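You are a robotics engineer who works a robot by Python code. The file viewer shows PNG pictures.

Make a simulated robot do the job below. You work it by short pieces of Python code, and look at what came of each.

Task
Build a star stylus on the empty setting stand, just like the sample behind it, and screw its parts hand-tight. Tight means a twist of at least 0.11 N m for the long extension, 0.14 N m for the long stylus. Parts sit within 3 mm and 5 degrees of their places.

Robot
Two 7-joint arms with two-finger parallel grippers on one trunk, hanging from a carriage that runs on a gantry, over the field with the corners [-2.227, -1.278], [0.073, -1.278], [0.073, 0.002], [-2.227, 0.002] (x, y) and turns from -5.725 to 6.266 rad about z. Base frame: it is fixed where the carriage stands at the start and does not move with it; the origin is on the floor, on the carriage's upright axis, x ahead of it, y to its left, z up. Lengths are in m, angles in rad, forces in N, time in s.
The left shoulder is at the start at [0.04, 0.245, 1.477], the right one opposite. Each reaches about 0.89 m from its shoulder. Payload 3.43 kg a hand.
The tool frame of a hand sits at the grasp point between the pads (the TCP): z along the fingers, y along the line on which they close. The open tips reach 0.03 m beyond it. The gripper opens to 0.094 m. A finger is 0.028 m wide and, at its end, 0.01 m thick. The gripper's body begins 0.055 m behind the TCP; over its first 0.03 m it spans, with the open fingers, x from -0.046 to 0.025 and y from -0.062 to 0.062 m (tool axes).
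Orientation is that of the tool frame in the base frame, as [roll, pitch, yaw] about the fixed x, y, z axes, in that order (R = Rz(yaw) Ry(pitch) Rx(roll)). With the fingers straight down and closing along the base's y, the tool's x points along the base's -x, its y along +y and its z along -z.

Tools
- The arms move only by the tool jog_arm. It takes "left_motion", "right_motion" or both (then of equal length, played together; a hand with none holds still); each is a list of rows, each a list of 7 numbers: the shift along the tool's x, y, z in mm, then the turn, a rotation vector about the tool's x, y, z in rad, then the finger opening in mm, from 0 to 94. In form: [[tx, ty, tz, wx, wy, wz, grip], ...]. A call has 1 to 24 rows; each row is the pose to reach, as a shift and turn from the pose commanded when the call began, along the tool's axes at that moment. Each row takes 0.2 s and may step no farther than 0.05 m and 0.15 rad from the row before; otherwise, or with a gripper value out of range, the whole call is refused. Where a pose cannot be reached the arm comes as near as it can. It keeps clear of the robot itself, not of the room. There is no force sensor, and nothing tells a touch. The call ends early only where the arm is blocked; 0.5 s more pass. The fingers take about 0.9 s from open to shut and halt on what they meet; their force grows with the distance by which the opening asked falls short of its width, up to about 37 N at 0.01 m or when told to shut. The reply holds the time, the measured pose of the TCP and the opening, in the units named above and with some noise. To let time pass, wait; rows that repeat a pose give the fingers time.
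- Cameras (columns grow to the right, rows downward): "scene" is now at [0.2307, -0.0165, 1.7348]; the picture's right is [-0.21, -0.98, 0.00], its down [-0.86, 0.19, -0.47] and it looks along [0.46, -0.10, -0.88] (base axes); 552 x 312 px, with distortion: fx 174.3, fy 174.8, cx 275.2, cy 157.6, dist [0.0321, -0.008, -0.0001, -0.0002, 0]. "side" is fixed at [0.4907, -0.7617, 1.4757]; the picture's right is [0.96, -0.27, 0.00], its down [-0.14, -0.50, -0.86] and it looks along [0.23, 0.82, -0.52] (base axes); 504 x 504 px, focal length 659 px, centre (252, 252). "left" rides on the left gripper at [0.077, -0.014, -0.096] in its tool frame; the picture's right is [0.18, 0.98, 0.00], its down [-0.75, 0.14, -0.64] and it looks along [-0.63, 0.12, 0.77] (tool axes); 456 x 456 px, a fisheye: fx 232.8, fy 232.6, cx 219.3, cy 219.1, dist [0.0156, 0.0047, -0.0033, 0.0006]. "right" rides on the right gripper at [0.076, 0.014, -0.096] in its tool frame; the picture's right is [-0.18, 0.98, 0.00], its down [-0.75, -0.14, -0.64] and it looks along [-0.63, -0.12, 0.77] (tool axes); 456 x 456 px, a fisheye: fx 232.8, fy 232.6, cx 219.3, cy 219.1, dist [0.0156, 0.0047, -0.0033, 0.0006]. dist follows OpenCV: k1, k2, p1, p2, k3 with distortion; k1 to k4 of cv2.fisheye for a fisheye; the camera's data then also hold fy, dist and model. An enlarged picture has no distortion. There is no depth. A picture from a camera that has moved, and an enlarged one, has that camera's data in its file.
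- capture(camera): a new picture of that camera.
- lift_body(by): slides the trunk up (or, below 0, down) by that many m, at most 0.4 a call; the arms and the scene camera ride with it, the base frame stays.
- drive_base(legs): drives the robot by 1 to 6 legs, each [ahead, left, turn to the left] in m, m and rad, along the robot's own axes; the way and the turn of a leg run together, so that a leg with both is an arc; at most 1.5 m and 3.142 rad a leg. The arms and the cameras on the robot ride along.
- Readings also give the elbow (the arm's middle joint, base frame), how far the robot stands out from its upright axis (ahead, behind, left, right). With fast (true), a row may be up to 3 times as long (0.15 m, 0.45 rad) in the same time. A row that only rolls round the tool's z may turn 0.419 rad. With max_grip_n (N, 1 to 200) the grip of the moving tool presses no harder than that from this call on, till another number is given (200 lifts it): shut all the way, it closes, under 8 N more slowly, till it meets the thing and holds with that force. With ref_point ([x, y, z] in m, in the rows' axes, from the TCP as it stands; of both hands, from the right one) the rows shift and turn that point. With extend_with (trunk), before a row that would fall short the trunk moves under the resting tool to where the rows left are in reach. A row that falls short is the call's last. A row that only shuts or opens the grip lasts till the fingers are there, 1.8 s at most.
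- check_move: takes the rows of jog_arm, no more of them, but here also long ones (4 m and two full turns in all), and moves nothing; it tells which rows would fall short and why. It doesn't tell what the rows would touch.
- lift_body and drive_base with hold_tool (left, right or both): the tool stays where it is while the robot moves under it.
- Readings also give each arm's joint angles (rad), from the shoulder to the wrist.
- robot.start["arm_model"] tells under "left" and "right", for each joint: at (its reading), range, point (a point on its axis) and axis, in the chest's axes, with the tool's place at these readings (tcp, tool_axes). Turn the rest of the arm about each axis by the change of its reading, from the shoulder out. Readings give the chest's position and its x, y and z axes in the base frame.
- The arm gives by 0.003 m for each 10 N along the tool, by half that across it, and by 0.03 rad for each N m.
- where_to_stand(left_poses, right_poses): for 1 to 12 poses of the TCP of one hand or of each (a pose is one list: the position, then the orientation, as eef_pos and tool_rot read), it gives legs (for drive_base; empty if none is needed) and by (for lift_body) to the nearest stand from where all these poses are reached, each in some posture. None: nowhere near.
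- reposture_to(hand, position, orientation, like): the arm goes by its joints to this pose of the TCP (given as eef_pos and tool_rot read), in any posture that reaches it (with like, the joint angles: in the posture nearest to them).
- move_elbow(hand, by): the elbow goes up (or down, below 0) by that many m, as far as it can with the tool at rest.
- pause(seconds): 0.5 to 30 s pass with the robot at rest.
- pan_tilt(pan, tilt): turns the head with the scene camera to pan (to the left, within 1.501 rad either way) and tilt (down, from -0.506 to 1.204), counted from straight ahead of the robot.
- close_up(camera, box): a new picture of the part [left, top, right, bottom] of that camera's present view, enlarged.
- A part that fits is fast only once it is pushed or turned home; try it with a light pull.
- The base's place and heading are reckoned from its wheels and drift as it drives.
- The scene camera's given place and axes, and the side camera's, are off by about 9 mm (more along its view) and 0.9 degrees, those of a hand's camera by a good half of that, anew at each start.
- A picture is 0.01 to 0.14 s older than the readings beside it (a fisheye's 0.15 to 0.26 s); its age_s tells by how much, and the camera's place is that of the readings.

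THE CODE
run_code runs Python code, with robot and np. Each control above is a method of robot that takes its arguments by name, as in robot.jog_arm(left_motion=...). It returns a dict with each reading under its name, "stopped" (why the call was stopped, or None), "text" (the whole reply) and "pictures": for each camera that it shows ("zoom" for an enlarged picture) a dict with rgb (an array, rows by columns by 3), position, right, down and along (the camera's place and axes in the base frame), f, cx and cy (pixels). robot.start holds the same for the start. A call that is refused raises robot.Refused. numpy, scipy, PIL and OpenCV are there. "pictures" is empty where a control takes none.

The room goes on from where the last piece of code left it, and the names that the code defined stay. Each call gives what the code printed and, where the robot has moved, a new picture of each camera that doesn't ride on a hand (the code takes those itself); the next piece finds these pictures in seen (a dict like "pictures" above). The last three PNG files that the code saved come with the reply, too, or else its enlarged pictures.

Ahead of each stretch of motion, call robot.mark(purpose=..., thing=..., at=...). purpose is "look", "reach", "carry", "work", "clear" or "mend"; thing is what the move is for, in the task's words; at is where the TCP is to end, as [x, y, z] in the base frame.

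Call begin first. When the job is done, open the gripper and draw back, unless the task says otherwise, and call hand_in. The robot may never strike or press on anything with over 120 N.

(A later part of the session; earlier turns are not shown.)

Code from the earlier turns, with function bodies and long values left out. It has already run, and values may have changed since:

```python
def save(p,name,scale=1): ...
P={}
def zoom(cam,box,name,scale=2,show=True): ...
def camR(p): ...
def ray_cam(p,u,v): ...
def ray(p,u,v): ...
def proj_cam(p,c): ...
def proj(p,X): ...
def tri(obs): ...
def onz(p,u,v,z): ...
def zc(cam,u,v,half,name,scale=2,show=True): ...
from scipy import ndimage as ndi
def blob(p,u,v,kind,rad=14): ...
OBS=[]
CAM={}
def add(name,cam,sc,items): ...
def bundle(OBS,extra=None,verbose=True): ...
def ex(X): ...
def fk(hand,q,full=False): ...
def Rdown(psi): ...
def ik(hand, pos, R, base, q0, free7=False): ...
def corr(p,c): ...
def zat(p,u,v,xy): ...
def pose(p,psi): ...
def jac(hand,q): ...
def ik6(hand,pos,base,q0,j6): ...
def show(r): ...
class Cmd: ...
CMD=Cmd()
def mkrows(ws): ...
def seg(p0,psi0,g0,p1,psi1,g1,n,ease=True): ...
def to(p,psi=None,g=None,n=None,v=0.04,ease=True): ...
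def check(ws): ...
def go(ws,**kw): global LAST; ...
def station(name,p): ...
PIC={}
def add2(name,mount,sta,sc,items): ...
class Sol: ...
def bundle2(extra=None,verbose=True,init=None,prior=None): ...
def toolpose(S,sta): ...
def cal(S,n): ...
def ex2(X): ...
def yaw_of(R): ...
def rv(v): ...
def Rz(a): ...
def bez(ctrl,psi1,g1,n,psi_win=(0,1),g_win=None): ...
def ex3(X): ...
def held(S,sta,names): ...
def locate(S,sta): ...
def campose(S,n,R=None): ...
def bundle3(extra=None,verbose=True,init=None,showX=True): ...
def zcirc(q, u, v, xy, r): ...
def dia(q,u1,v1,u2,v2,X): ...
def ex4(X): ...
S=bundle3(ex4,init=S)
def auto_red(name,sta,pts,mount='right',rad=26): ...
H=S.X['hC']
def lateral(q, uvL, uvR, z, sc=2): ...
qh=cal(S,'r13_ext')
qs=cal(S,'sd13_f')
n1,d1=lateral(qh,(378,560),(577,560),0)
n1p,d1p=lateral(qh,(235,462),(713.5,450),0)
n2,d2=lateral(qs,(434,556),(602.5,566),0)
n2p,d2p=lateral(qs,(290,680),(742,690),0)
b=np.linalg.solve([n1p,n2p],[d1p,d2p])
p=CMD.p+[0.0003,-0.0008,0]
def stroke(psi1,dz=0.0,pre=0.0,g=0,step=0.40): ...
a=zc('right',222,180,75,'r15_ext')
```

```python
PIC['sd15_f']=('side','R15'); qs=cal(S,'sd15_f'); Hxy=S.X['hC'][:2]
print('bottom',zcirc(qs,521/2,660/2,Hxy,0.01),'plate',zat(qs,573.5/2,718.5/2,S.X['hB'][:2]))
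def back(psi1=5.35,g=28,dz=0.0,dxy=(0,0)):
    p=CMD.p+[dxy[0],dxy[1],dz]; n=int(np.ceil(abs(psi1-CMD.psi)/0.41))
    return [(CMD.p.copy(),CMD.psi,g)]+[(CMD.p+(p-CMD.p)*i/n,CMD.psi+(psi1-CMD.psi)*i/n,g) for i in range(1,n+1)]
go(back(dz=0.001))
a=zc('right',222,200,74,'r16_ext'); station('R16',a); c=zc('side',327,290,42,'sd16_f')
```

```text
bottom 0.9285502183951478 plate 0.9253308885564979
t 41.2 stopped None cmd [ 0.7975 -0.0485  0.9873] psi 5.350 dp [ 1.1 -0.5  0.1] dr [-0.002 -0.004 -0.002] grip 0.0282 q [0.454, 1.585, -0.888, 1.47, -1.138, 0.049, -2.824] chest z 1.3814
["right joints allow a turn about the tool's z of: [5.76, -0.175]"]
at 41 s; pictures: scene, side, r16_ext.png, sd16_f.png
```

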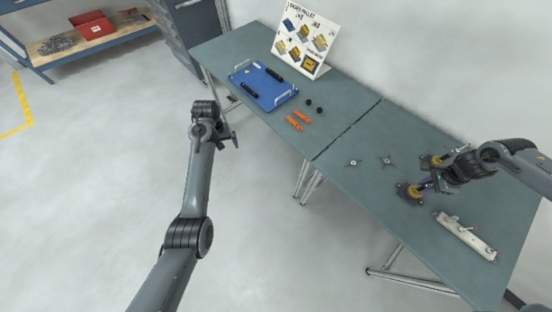

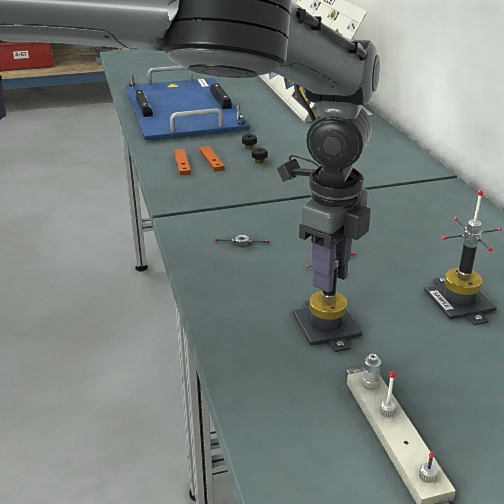

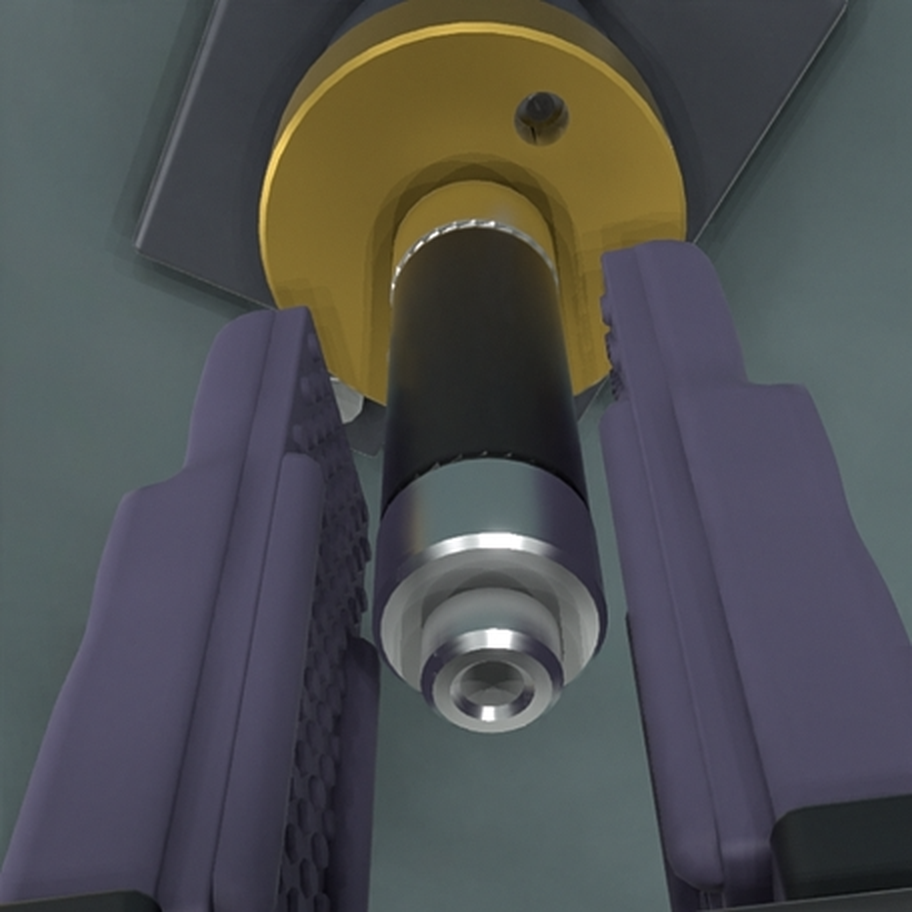

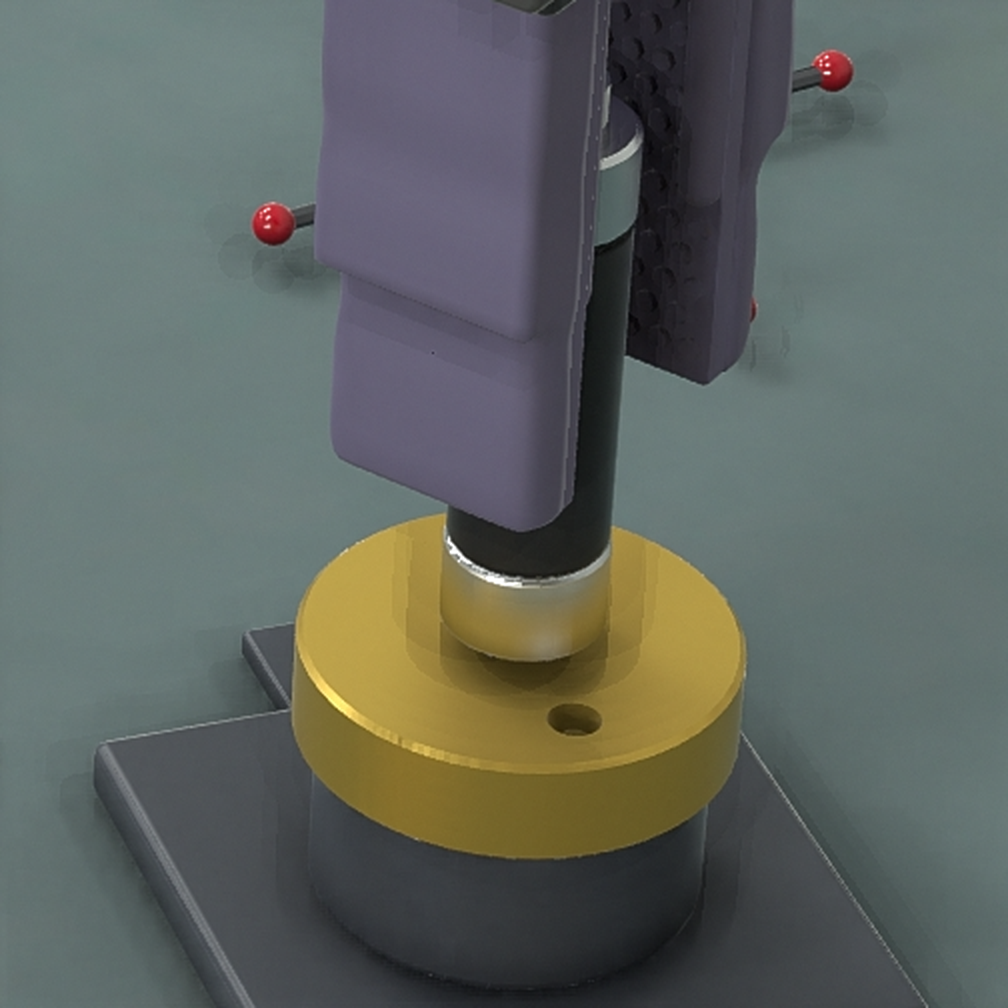

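```python
def ring_v(p,u=262,v0=270,v1=320):
    g=p['rgb'][:,u-6:u+7].astype(float).mean((1,2)); 
    for v in range(v0,v1):
        if g[v]<75 and g[v+1]>=75: return v+0.5+(75-g[v])/(g[v+1]-g[v])
def holeB(p): return blob(p,287,359,'dark',20)[:2]
for n in ('sd14_f','sd15_f','sd16_f'): print(n,ring_v(P[n]),holeB(P[n]))
def fwd(psi1=-0.22,dz=0.0009,F=15):
    return go([(CMD.p.copy(),CMD.psi,0)]+stroke(psi1,dz=dz),max_grip_n=F)
for k in range(3):
    if k: go(back(dz=0.0002))
    r=fwd()
    c=zc('side',327,290,42,'sd17_%d'%k,show=(k==2)); v=ring_v(c); print(k,v,holeB(c))
    if r['stopped']: break
a=zc('right',222,180,75,'r17_ext')
```

```text
sd14_f 283.97871831659495 (np.float64(286.55027932960894), np.float64(357.05307262569835))
sd15_f 288.6711188540457 (np.float64(286.6436464088398), np.float64(359.4088397790055))
sd16_f 288.8472429210134 (np.float64(287.0545977011494), np.float64(359.92528735632186))
t 45.5 stopped None cmd [ 0.7975 -0.0485  0.9864] psi -0.220 dp [ 0.9  0.6 -0.1] dr [-0.001  0.003 -0.008] grip 0.0193 q [0.403, 1.576, -0.833, 1.456, -1.145, 0.056, 2.742] chest z 1.3814
["right joints allow a turn about the tool's z of: [0.175, -5.585]"]
0 291.25957727873185 (np.float64(287.1551724137931), np.float64(359.9396551724138))
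t 49.2 stopped None cmd [ 0.7975 -0.0485  0.9866] psi 5.350 dp [ 0.1 -0.9  0.3] dr [-0.004  0.     0.005] grip 0.0277 q [0.321, 1.578, -0.749, 1.461, -1.148, 0.051, -2.834] chest z 1.3814
["right joints allow a turn about the tool's z of: [5.76, -0.175]"]
t 53.2 stopped None cmd [ 0.7975 -0.0485  0.9857] psi -0.220 dp [ 0.7  0.4 -0.4] dr [-0.001  0.001 -0.005] grip 0.0193 q [0.297, 1.576, -0.726, 1.457, -1.145, 0.054, 2.74] chest z 1.3814
["right joints allow a turn about the tool's z of: [0.175, -5.585]"]
1 293.72173038229374 (np.float64(287.19054441260744), np.float64(359.93266475644697))
t 57.1 stopped None cmd [ 0.7975 -0.0485  0.9859] psi 5.350 dp [-0.1  0.2 -0.1] dr [-0.001 -0.004  0.006] grip 0.0284 q [0.23, 1.588, -0.675, 1.473, -1.126, 0.052, -2.824] chest z 1.3814
["right joints allow a turn about the tool's z of: [5.76, -0.175]"]
t 61.1 stopped None cmd [ 0.7975 -0.0485  0.985 ] psi -0.220 dp [0.9 0.2 0.1] dr [ 0.005 -0.    -0.003] grip 0.019 q [0.237, 1.583, -0.679, 1.463, -1.131, 0.059, 2.742] chest z 1.3814
["right joints allow a turn about the tool's z of: [0.175, -5.76]"]
2 296.2742695570217 (np.float64(287.1551724137931), np.float64(359.9396551724138))
at 61 s; pictures: scene, side, sd17_2.png, r17_ext.png
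```

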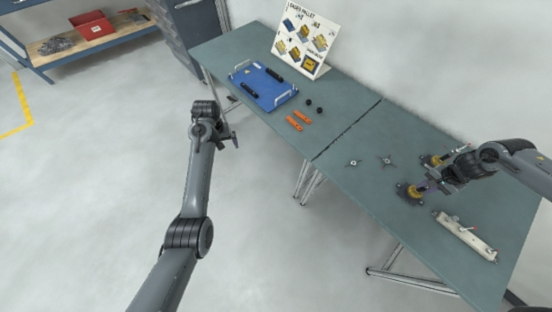

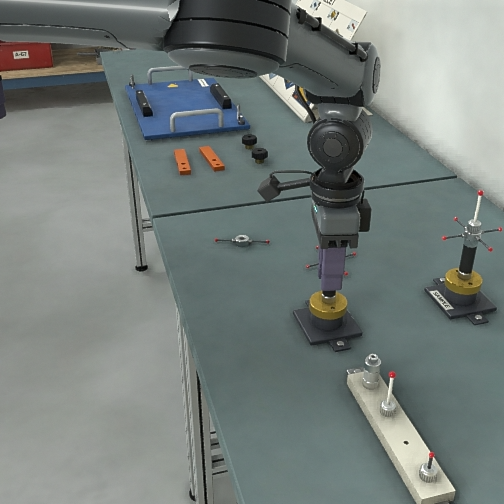

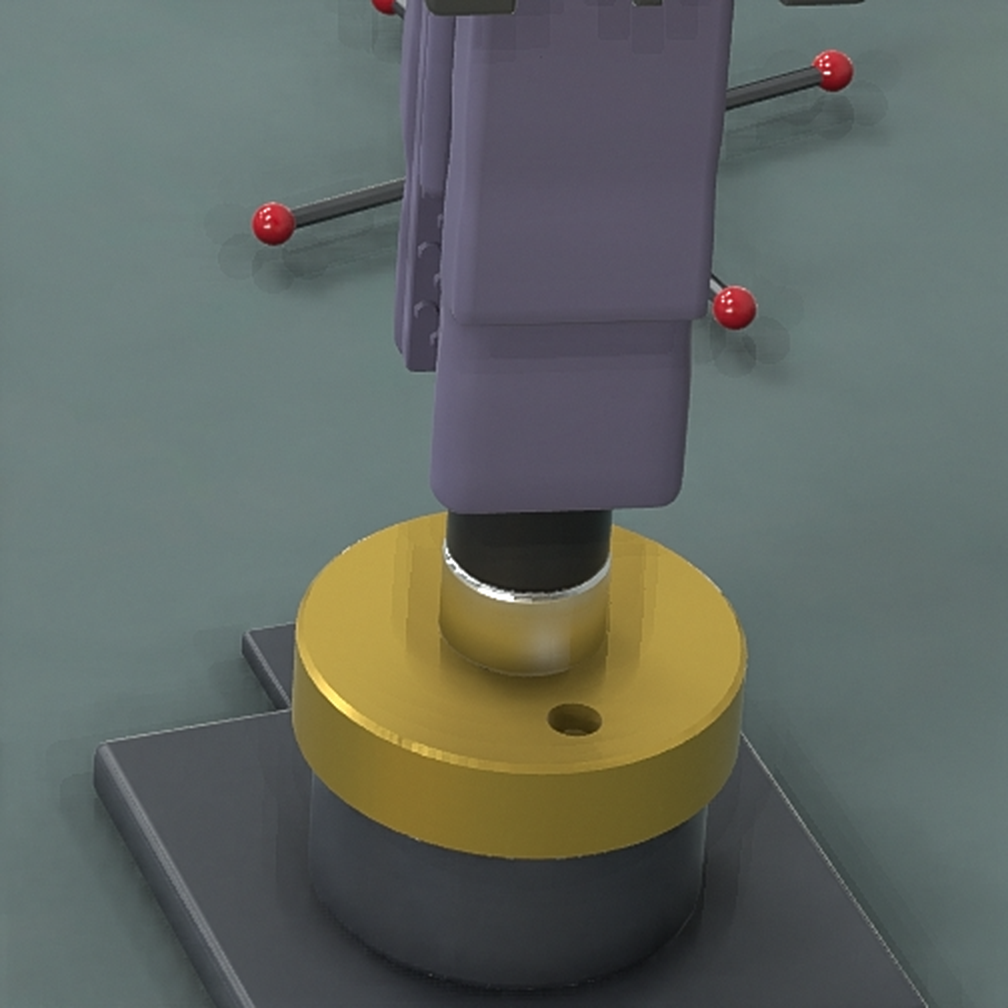

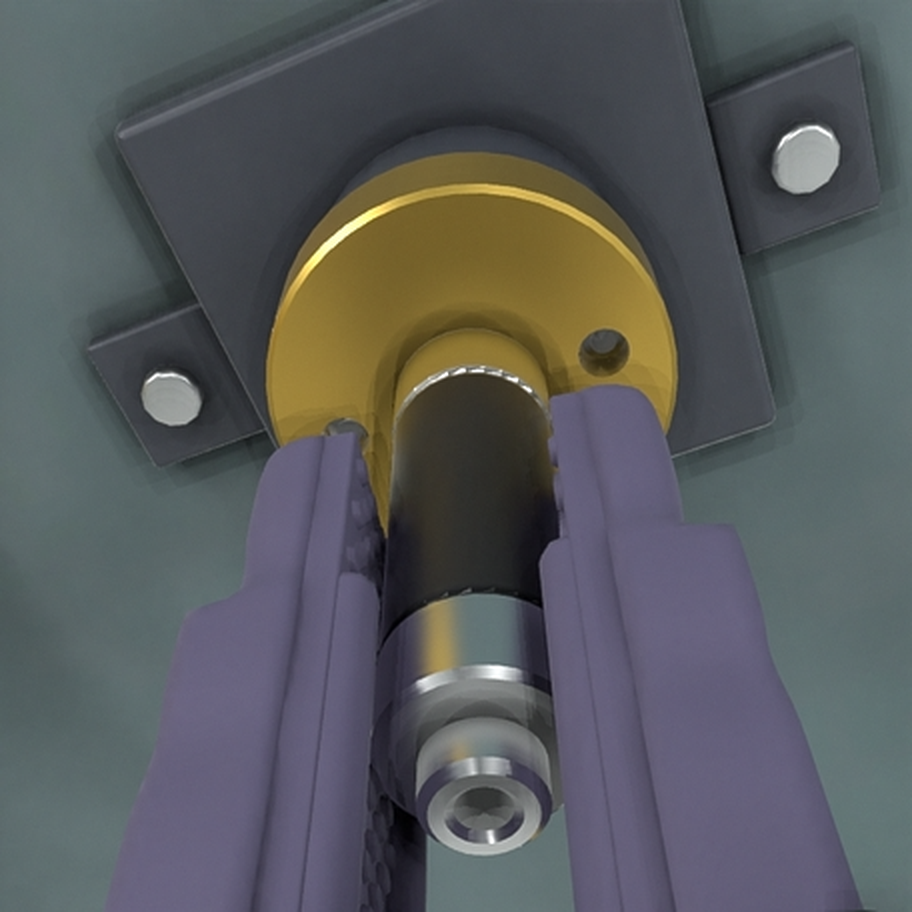

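```python
go(back(dz=0.0002)); r=fwd()
c=zc('side',327,290,42,'sd18'); print(ring_v(c),holeB(c))
PIC['sd18']=('side',None); qs=cal(S,'sd18')
hb=holeB(c); hB=onz(qs,hb[0],hb[1],S.X['hB'][2]); print('plate shift',(hB-S.X['hB'])*1000)
ax=Hxy+(hB-S.X['hB'])[:2]*0.8
print('ring above plate',zcirc(qs,262.5,ring_v(c),ax,0.0097)-S.X['hB'][2])
qm=cal(S,'sd_samp_bot'); vm=ring_v(P['sd_samp_bot'],272,140,190); print(vm,'sample ring above plate',zcirc(qm,272.5,vm,S.X['mT'][:2],0.0097)-S.X['mhR'][2])
qr=cal(S,'sd_rack'); vr=ring_v(P['sd_rack'],293,400,450); print(vr,'rack: top above ring',S.X['ext'][2]-zcirc(qr,293.5,vr,S.X['ext'][:2],0.0097))
```

```text
t 65.2 stopped None cmd [ 0.7975 -0.0485  0.9852] psi 5.350 dp [-0.2  0.3 -0.3] dr [-0.002 -0.002 -0.001] grip 0.028 q [0.187, 1.585, -0.63, 1.468, -1.129, 0.054, -2.82] chest z 1.3814
["right joints allow a turn about the tool's z of: [5.76, -0.175]"]
t 69.3 stopped None cmd [ 0.7975 -0.0485  0.9843] psi -0.220 dp [0.2 0.2 0.3] dr [ 0.003  0.    -0.004] grip 0.0192 q [0.197, 1.58, -0.639, 1.461, -1.133, 0.054, 2.745] chest z 1.3814
["right joints allow a turn about the tool's z of: [0.175, -5.76]"]
297.3199074074074 (np.float64(286.83704735376045), np.float64(359.6615598885794))
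plate shift [-0.0498 -0.319   0.    ]
ring above plate 0.012554940358629363
166.86844484629296 sample ring above plate 0.012489437813723248
430.8466177241741 rack: top above ring 0.06392274320089708
at 69 s; pictures: scene, side, sd18.png
```

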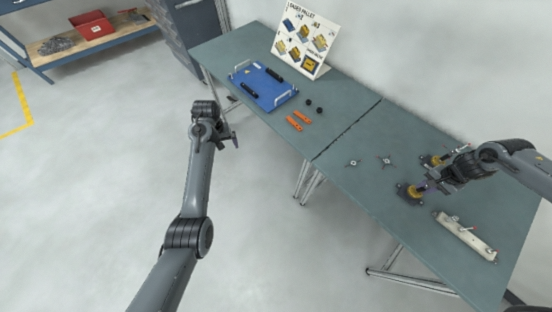

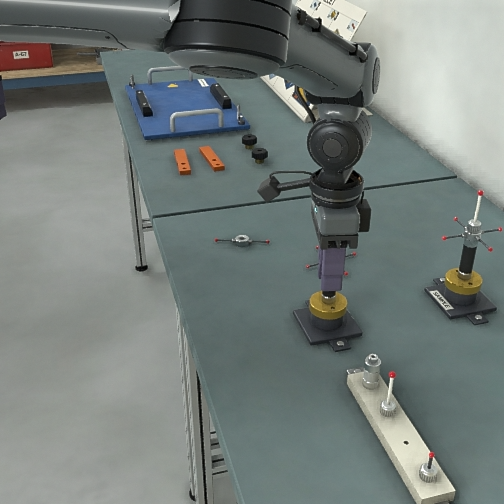

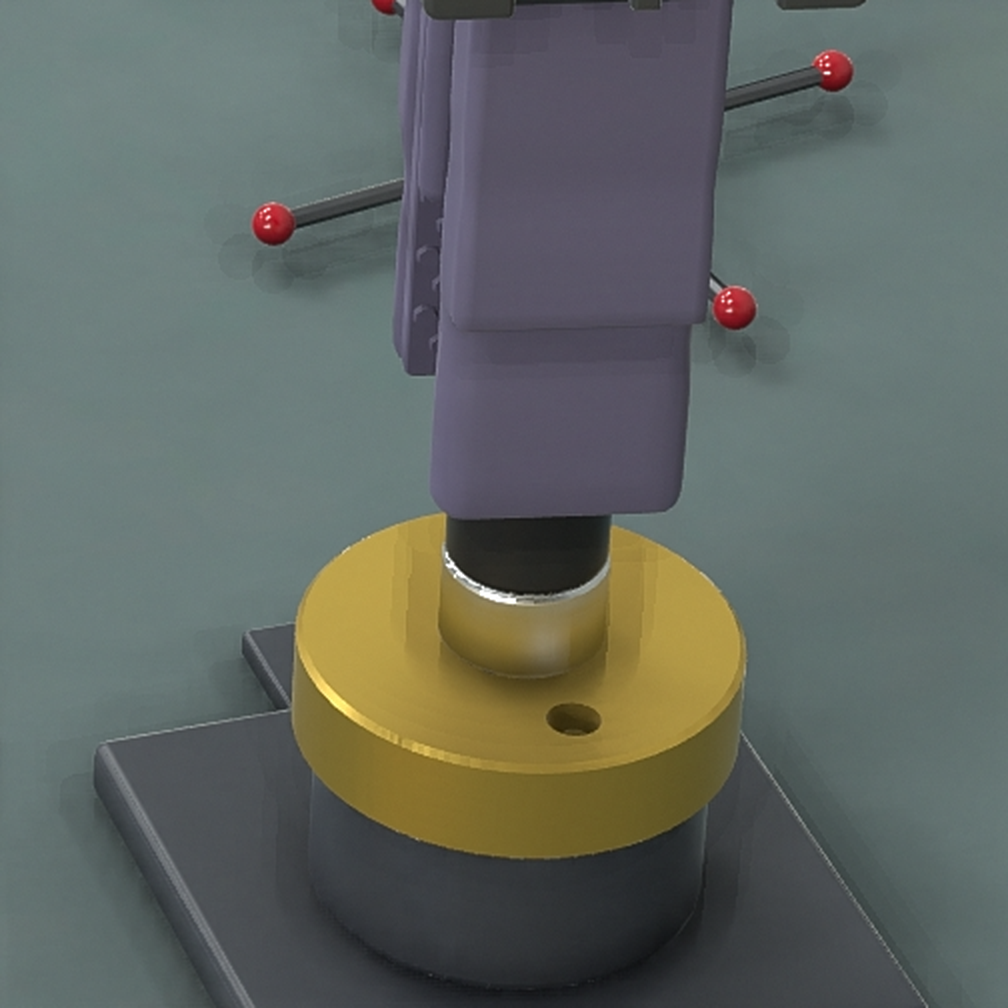

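```python
def bolts(name):
    # yaw of the hand from the two stand bolts in a hand picture
    p=P[name]; out=[]
    q=cal(S,name)
    for b in ('bL','bR'):
        u,v=proj(q,S.X[b])[0]; x0,y0=int(u-30),int(v-30); g=p['rgb'][max(y0,0):y0+60,max(x0,0):x0+60].astype(float).mean(2)
        m=(g>0.5*(np.percentile(g,30)+np.percentile(g,92))); lab,n=ndi.label(m); sz=ndi.sum(m,lab,range(1,n+1))
        d=[np.hypot(*(np.array(ndi.center_of_mass(lab==i+1))-[v-max(y0,0),u-max(x0,0)])) if sz[i]>150 else 99 for i in range(n)]
        mm=ndi.binary_fill_holes(lab==int(np.argmin(d))+1); cy,cx=ndi.center_of_mass(mm); out.append((cx+max(x0,0)+.5,cy+max(y0,0)+.5))
    a,b=[onz(q,u,v,S.X['bL'][2]) for u,v in out]; d=a-b; d0=S.X['bL']-S.X['bR']
    return yaw_of(toolpose(S,PIC[name][1])[1])-(np.arctan2(d[1],d[0])-np.arctan2(d0[1],d0[0])),out
def handpic(name,u=222,v=180,half=75,show=True):
    p=zc('right',u,v,half,name,show=show); station(name,p); PIC[name]=('right',name); CAM[name]='right'; return p
handpic('r18',show=False); print('before',bolts('r18'))
p=CMD.p.copy()
go([(p,psi,0) for psi in (-0.22,-0.25,-0.29,-0.33,-0.36,-0.375,-0.38,-0.38)],max_grip_n=25)
handpic('r19'); print('wound up',bolts('r19'))
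c=zc('side',327,290,42,'sd19'); print(ring_v(c),holeB(c))
```

```text
before (np.float64(-0.1985087497939843), [(np.float64(403.3161434977578), np.float64(76.26233183856502)), (np.float64(86.94117647058823), np.float64(203.26307189542484))])
t 71.0 stopped None cmd [ 0.7975 -0.0485  0.9843] psi -0.380 dp [-0.1  0.1  0.3] dr [0.003 0.001 0.006] grip 0.0188 q [0.197, 1.583, -0.641, 1.463, -1.127, 0.059, 2.896] chest z 1.3813
["right joints allow a turn about the tool's z of: [0.0, -5.76]"]
wound up (np.float64(-0.3739863345879238), [(np.float64(392.991118077325), np.float64(46.99425287356322)), (np.float64(102.54240282685512), np.float64(226.70848056537102))])
297.4736275565124 (np.float64(287.0545977011494), np.float64(359.92528735632186))
at 71 s; pictures: scene, side, r19.png, sd19.png
```

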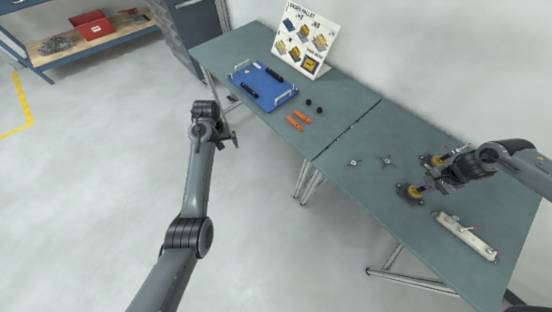

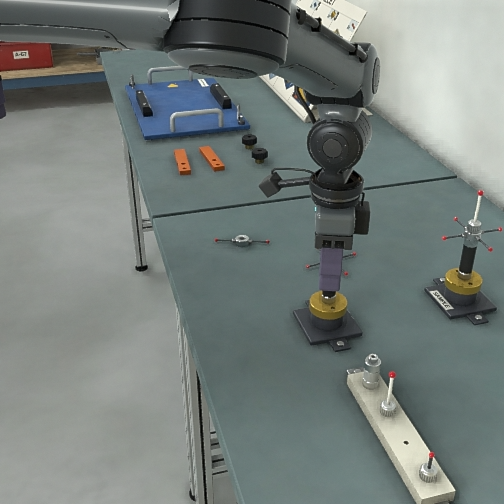

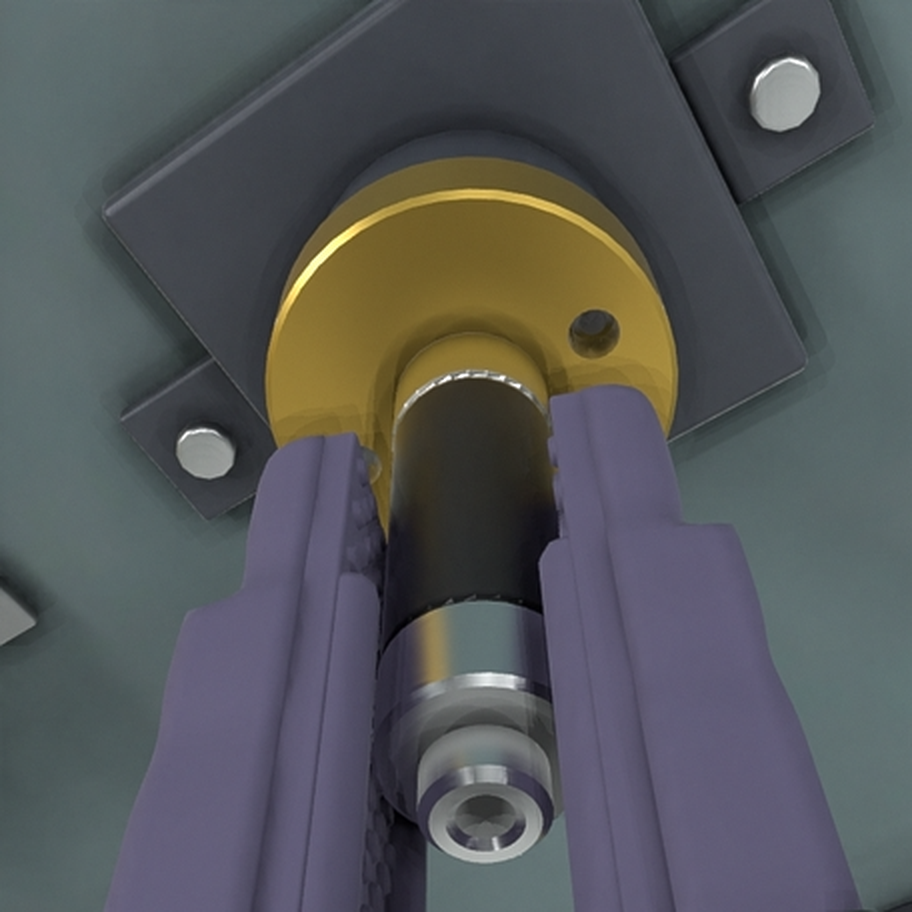

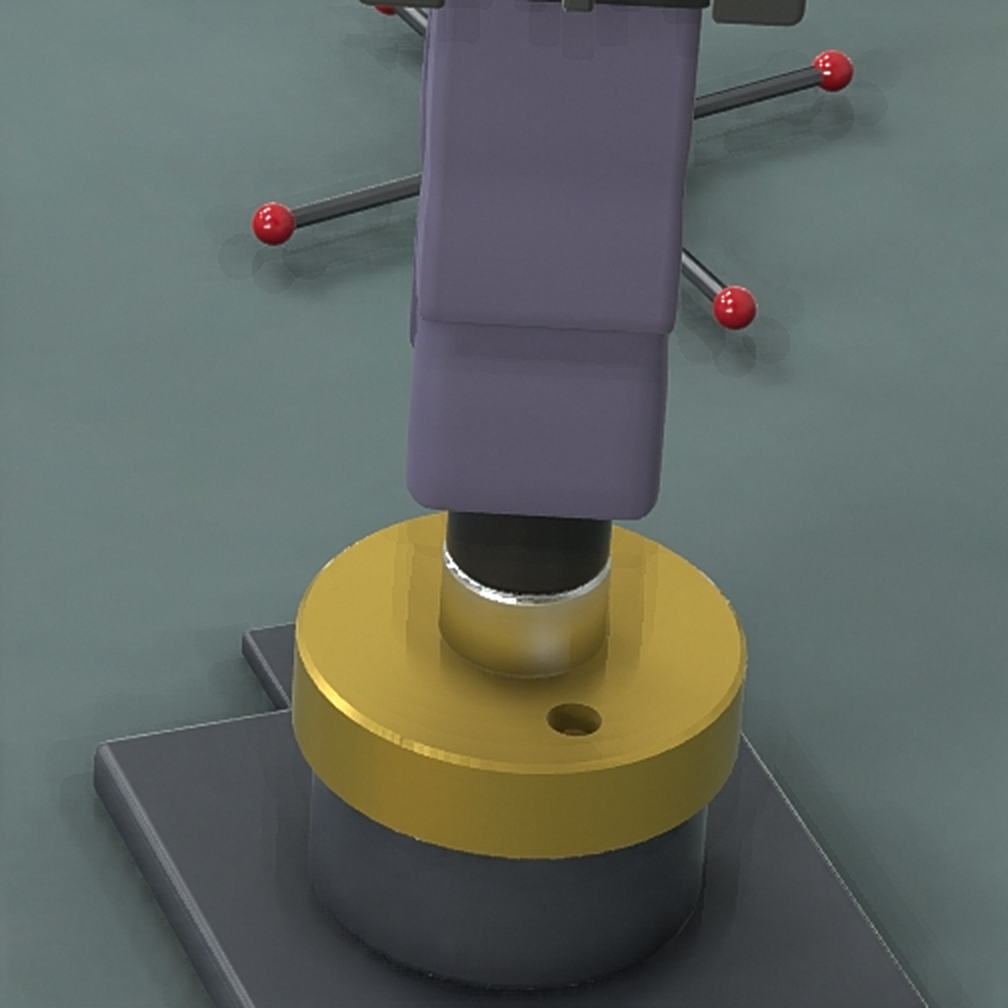

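```python
robot.mark(purpose='clear',thing='long extension',at=[float(H[0]),float(H[1]),1.05])
go([(CMD.p.copy(),CMD.psi,48)])
handpic('r20'); y1=bolts('r19')[0]; y2=bolts('r20')[0]; print(y1,y2,'spring-back',y1-y2,'N m',(y1-y2)/0.03)
c=zc('side',327,290,42,'sd20'); print(ring_v(c),holeB(c))
print({k:S.X[k] for k in ('sC','sXp','sXm','sYp','sYm')})
```

```text
t 71.8 stopped None cmd [ 0.7975 -0.0485  0.9843] psi -0.380 dp [ 1.1 -0.4  0.3] dr [-0.004 -0.007 -0.003] grip 0.0479 q [0.195, 1.581, -0.641, 1.466, -1.127, 0.051, 2.908] chest z 1.3814
["right joints allow a turn about the tool's z of: [0.0, -5.76]"]
-0.3739863345879238 -0.39614940629804674 spring-back 0.02216307171012294 N m 0.738769057004098
297.4240451388889 (np.float64(287.0677233429395), np.float64(359.9034582132565))
{'sC': array([0.8653, 0.1077, 0.8928]), 'sXp': array([0.9107, 0.116 , 0.8874]), 'sXm': array([0.8201, 0.0997, 0.8874]), 'sYp': array([0.857 , 0.153 , 0.8875]), 'sYm': array([0.8732, 0.0625, 0.8875])}
at 72 s; pictures: scene, side, r20.png, sd20.png
```

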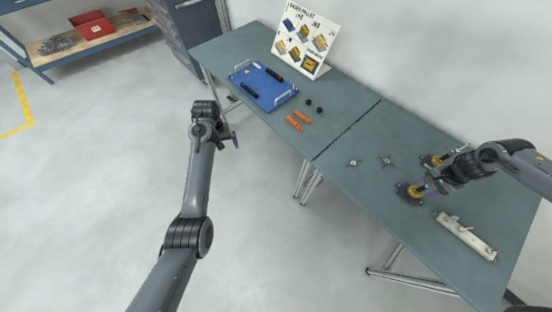

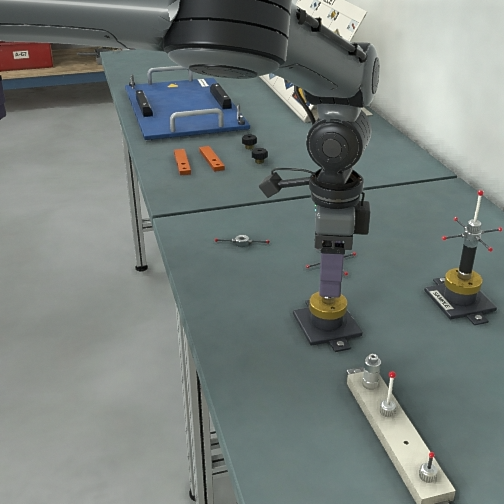

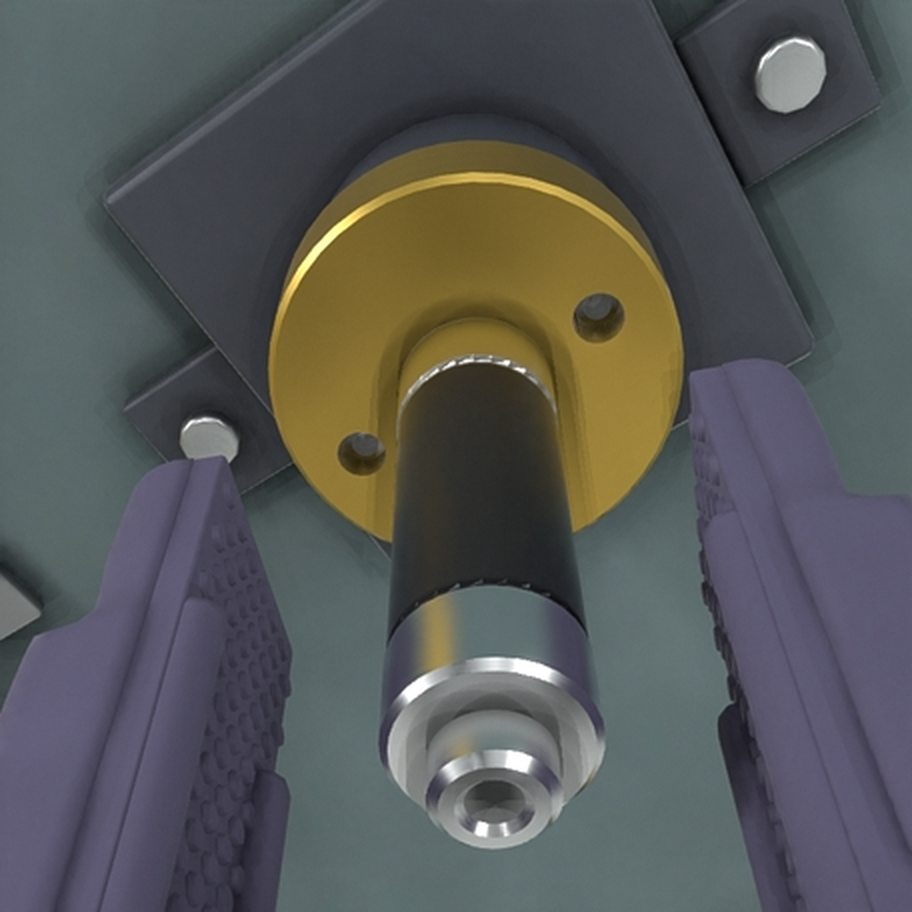

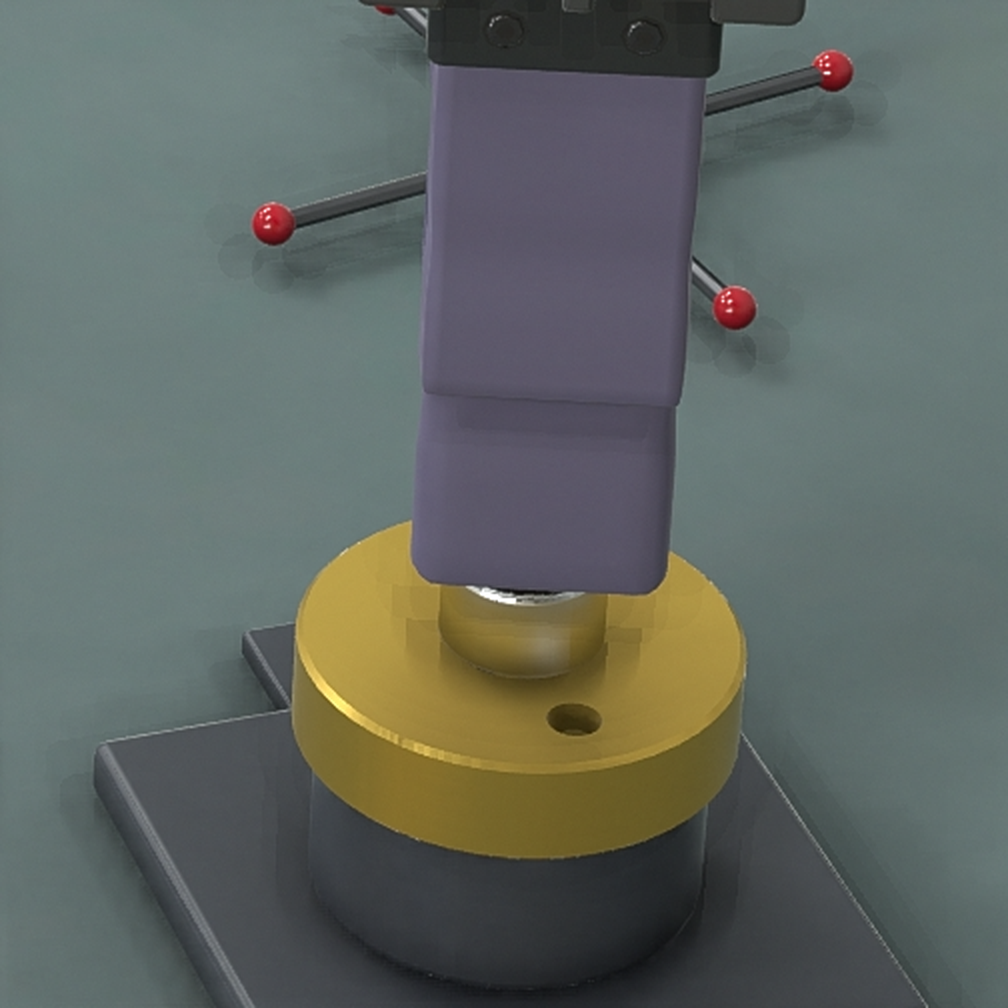

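```python
SC=0.25*(S.X['sXp']+S.X['sXm']+S.X['sYp']+S.X['sYm']); d1=S.X['sXp']-S.X['sXm']; d2=S.X['sYp']-S.X['sYm']
sa=0.5*(np.arctan2(d1[1],d1[0])+np.arctan2(d2[1],d2[0])-np.pi/2); print(SC,np.degrees(sa))
m1=S.X['mXp']-S.X['mXm']; m2=S.X['mYp']-S.X['mYm']; print('sample star',np.degrees(np.arctan2(m1[1],m1[0])),np.degrees(np.arctan2(m2[1],m2[0])))
pp=S.X['pL']-S.X['pR']; bb=S.X['bL']-S.X['bR']; print('stand',np.degrees(np.arctan2(pp[1],pp[0])),np.degrees(np.arctan2(bb[1],bb[0])))
end=np.array([SC[0]+0.0006,SC[1]+0.001,0.950])
p0=CMD.p.copy()
ws=bez([p0+[0,0,0.07],p0+[0,0,0.135],[end[0],end[1],1.11],end],sa+np.pi/4,48,14,psi_win=(0.1,0.92)); ws[-1]=(end+[0,0,0.0006],ws[-1][1],48); ws.append((end,ws[-1][1],48))
for w in ws: print(w[0],'tips %.3f'%(w[0][2]-0.028),'off axis %.3f'%np.linalg.norm(w[0][:2]-p0[:2]),round(w[1],2))
r=check(ws+[(end+[0,0,-0.037],ws[-1][1],48)])
```

```text
[0.8652 0.1078 0.8874] 10.204916865286446
sample star 0.11345611146953852 90.13874313118026
stand 89.91872703095127 90.05227386862089
[ 0.7975 -0.0485  0.9964] tips 0.968 off axis 0.000 -0.38
[ 0.7978 -0.0478  1.0135] tips 0.986 off axis 0.001 -0.31
[ 0.7991 -0.0448  1.0347] tips 1.007 off axis 0.004 -0.19
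[ 0.803  -0.0358  1.0573] tips 1.029 off axis 0.014 -0.08
[ 0.811  -0.0174  1.0754] tips 1.047 off axis 0.034 0.04
[0.8222 0.0082 1.0825] tips 1.054 off axis 0.062 0.16
[0.8339 0.0352 1.0781] tips 1.050 off axis 0.091 0.28
[0.8445 0.0597 1.0648] tips 1.037 off axis 0.118 0.39
[0.8531 0.0794 1.0454] tips 1.017 off axis 0.140 0.51
[0.8592 0.0935 1.0228] tips 0.995 off axis 0.155 0.63
[0.863  0.1022 0.9999] tips 0.972 off axis 0.164 0.74
[0.8649 0.1067 0.9791] tips 0.951 off axis 0.169 0.86
[0.8657 0.1084 0.9621] tips 0.934 off axis 0.171 0.96
[0.8658 0.1088 0.9506] tips 0.923 off axis 0.172 0.96
[0.8658 0.1088 0.95  ] tips 0.922 off axis 0.172 0.96
every row is in reach
at 72 s; pictures: scene, side
```

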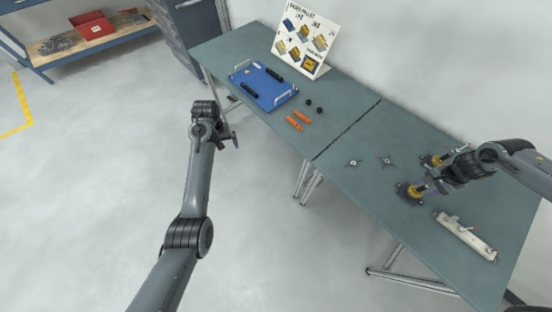

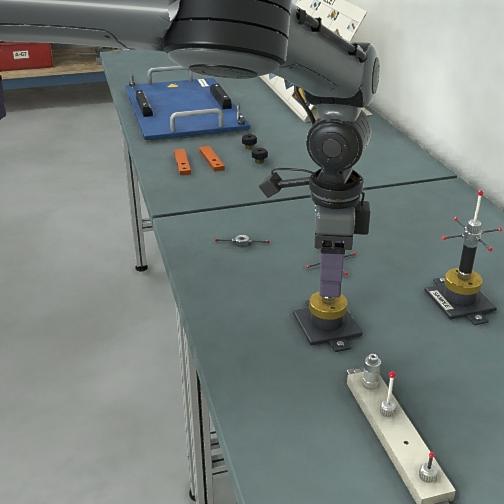

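```python
ws=bez([p0+[0,0,0.07],p0+[0,0,0.11],[end[0],end[1],1.06],end],sa+np.pi/4,48,12,psi_win=(0.08,0.93)); ws[-1]=(end+[0,0,0.0006],ws[-1][1],48); ws.append((end,ws[-1][1],48))
ok=all((w[0][2]-0.028>1.010) or np.linalg.norm(w[0][:2]-p0[:2])<0.006 or np.linalg.norm(w[0][:2]-p0[:2])>0.07 for w in ws); print(ok,[(round(w[0][2]-0.028,3),round(np.linalg.norm(w[0][:2]-p0[:2]),3)) for w in ws])
if ok and 'every row' in check(ws)['text']:
    robot.mark(purpose='reach',thing='four-way star',at=[float(SC[0]),float(SC[1]),0.914])
    go(ws)
    handpic('r21',222,165,80); c=zc('side',331,245,42,'sd21')
    P['R21']=robot.capture(camera='right')['pictures']['right']; save(P['R21'],'R21.png',2)
```

```text
True [(np.float64(0.969), np.float64(0.0)), (np.float64(0.988), np.float64(0.001)), (np.float64(1.01), np.float64(0.008)), (np.float64(1.028), np.float64(0.027)), (np.float64(1.032), np.float64(0.057)), (np.float64(1.025), np.float64(0.086)), (np.float64(1.012), np.float64(0.114)), (np.float64(0.995), np.float64(0.138)), (np.float64(0.974), np.float64(0.155)), (np.float64(0.953), np.float64(0.166)), (np.float64(0.935), np.float64(0.171)), (np.float64(0.923), np.float64(0.172)), (np.float64(0.922), np.float64(0.172))]
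every row is in reach
t 75.4 stopped None cmd [0.8658 0.1088 0.95  ] psi 0.964 dp [ 0.6 -0.5 -1.6] dr [ 0.001 -0.     0.002] grip 0.0479 q [1.199, 0.937, -1.494, 0.579, -1.264, 0.066, 1.3] chest z 1.3805
["right joints allow a turn about the tool's z of: [1.92, -4.887]"]
at 75 s; pictures: scene, side, r21.png, sd21.png, R21.png
```

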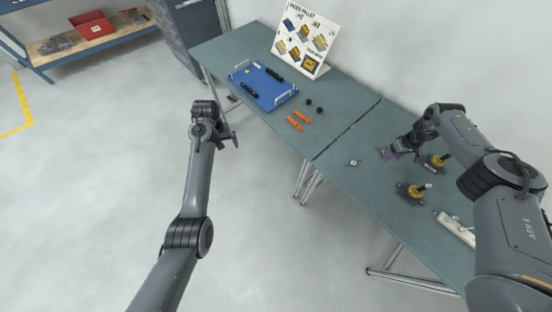

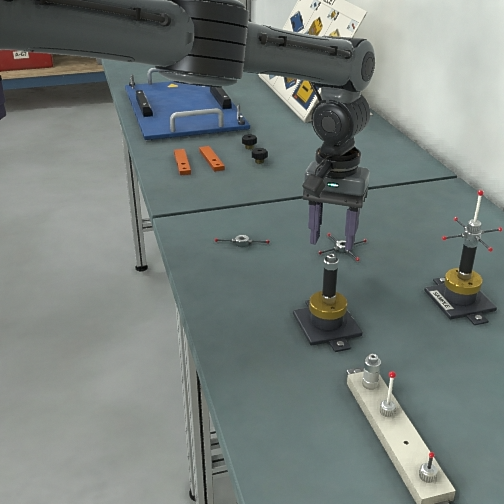

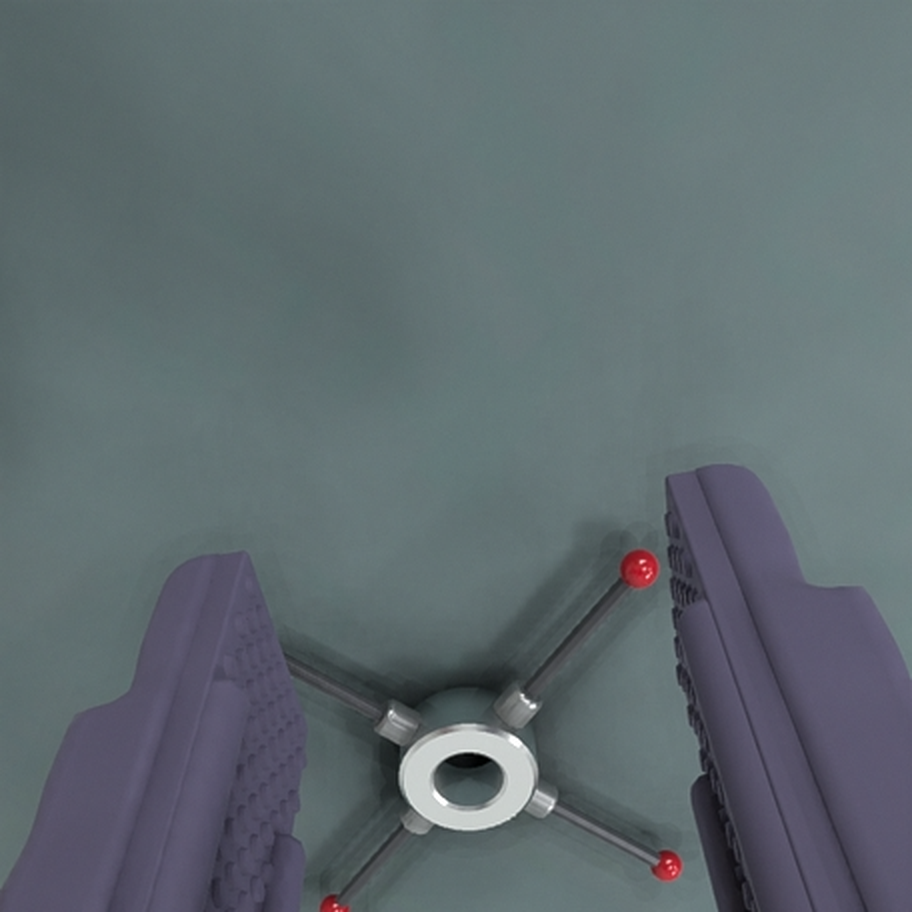

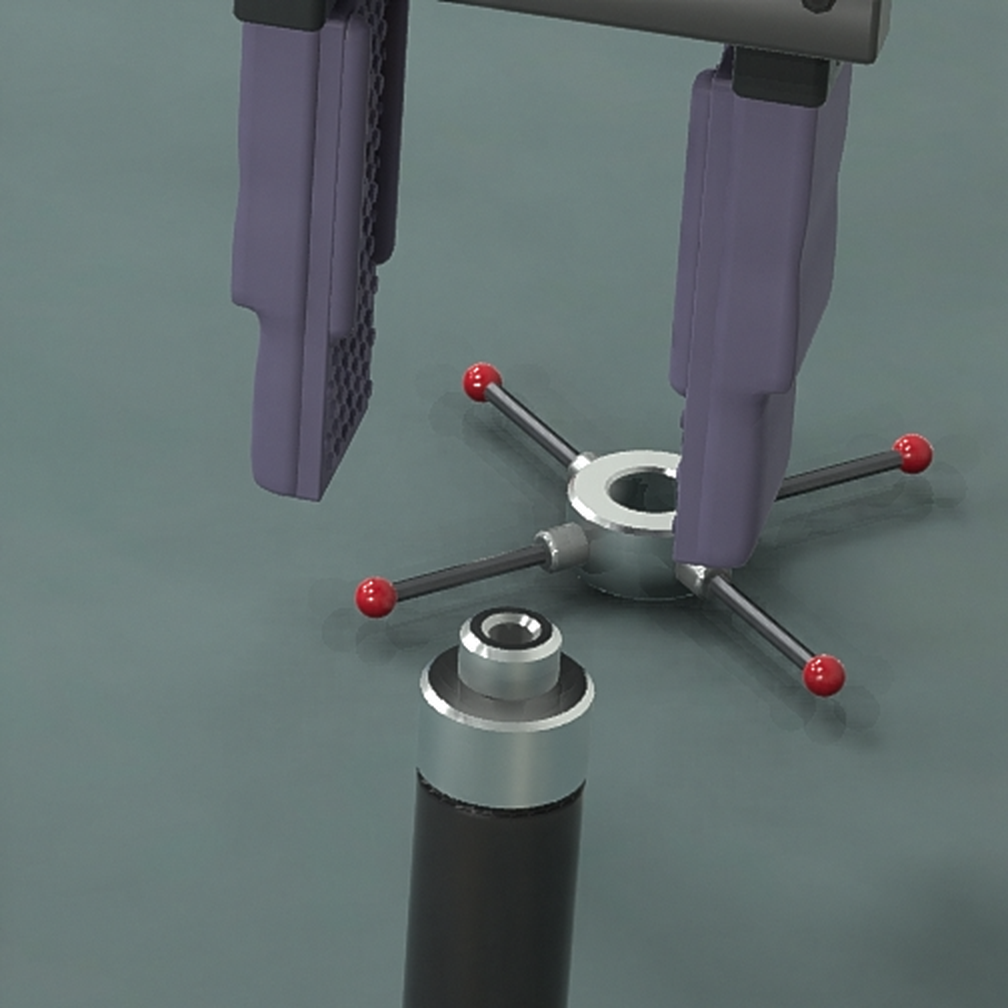

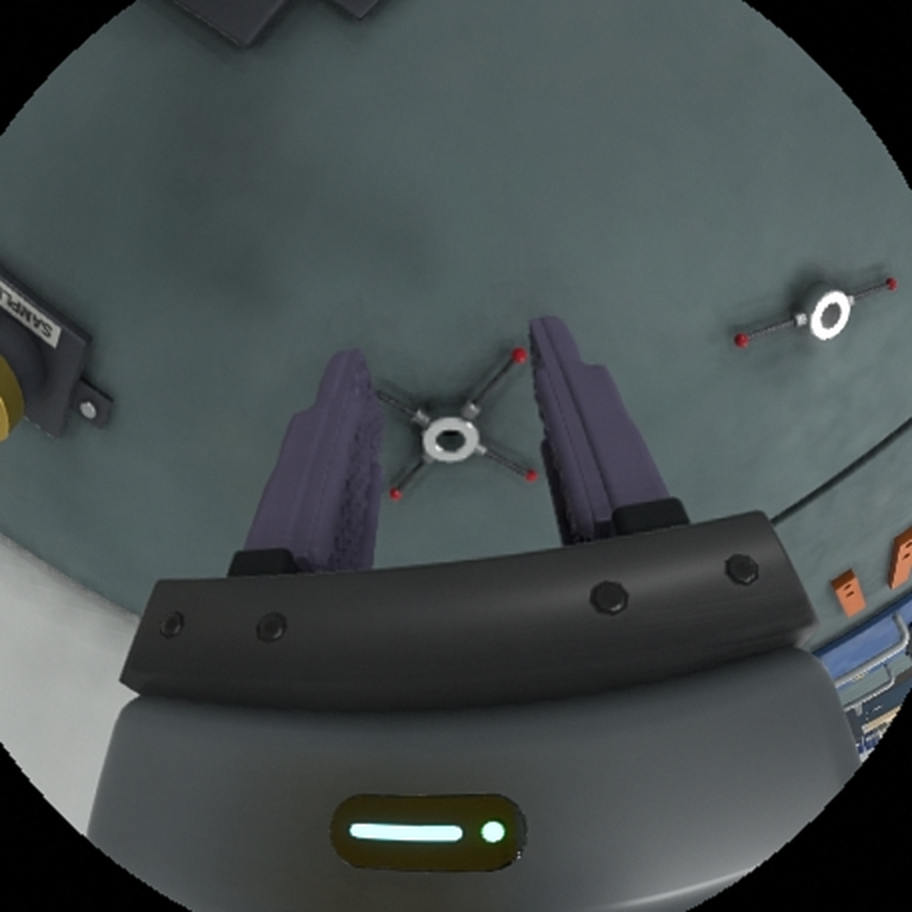

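```python
PIC['sd21']=('side','r21'); qs=cal(S,'sd21')
zb=S.X['sXp'][2]; N={}
for k,(u,v) in dict(nYp=(482,382),nXp=(912,453),nXm=(376,597),nYm=(824,676)).items():
    u2,v2,rr=blob(P['sd21'],u/2,v/2,'red',14); N[k]=onz(qs,u2,v2,zb); print(k,N[k],rr); OBS.append(('sd21',k,u2,v2,0.4)); S.X[k]=N[k]
NC=np.mean(list(N.values()),0); d1=N['nXp']-N['nXm']; d2=N['nYp']-N['nYm']
na=0.5*(np.arctan2(d1[1],d1[0])+np.arctan2(d2[1],d2[0])-np.pi/2); print('centre',NC,'moved',NC-SC,'angle',np.degrees(na),np.linalg.norm(d1),np.linalg.norm(d2))
b=zc('right',228,212,48,'r21_star'); auto_red('r21_star','r21',['nXm','nYp','nXp'],rad=30)
b=zc('right',408,156,46,'r21_t',show=False); auto_red('r21_t','r21',['tA','tB'],rad=26)
b=zc('side',335,200,42,'sd21b'); PIC['sd21b']=('side','r21')
locate(S,'r21'); tp,tR=toolpose(S,'r21'); print('tool',tp,yaw_of(tR),tR[:,2],'cmd',CMD.p)
print('ext top',onz(qs,510/2,629/2,0.9254+0.0765))
```

```text
nYp [0.8925 0.189  0.8874] 8.902761462589227
nXp [0.9461 0.1517 0.8874] 9.474354220939228
nXm [0.8556 0.1351 0.8874] 9.91754782346883
nYm [0.9089 0.0981 0.8874] 10.217907939900583
centre [0.9008 0.1435 0.8874] moved [ 0.0355  0.0357 -0.    ] angle 10.288965690953864 0.09201425810361738 0.09227363426135844
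r21_star nXm pred [374.5  66.1] found [374.6  70.1  18. ]
r21_star nYp pred [402.1 350.4] found [400.8 350.3  13.9]
r21_star nXp pred [ 85.1 391.6] found [ 86.5 391.9  13.4]
r21_t tA pred [358.4 196.5] found [355.7 198.7  11.3]
r21_t tB pred [ 32.  313.8] found [ 29.9 315.4   8.7]
locate r21 [-0.0007 -0.0007  0.0005  0.0005 -0.0019 -0.0006] max res 1.9
tool [0.8651 0.1076 0.9506] 0.9661440251062314 [ 0.0014 -0.0011 -1.    ] cmd [0.8658 0.1088 0.95  ]
ext top [ 0.7967 -0.0492  1.0019]
at 75 s; pictures: r21_star.png, sd21b.png
```

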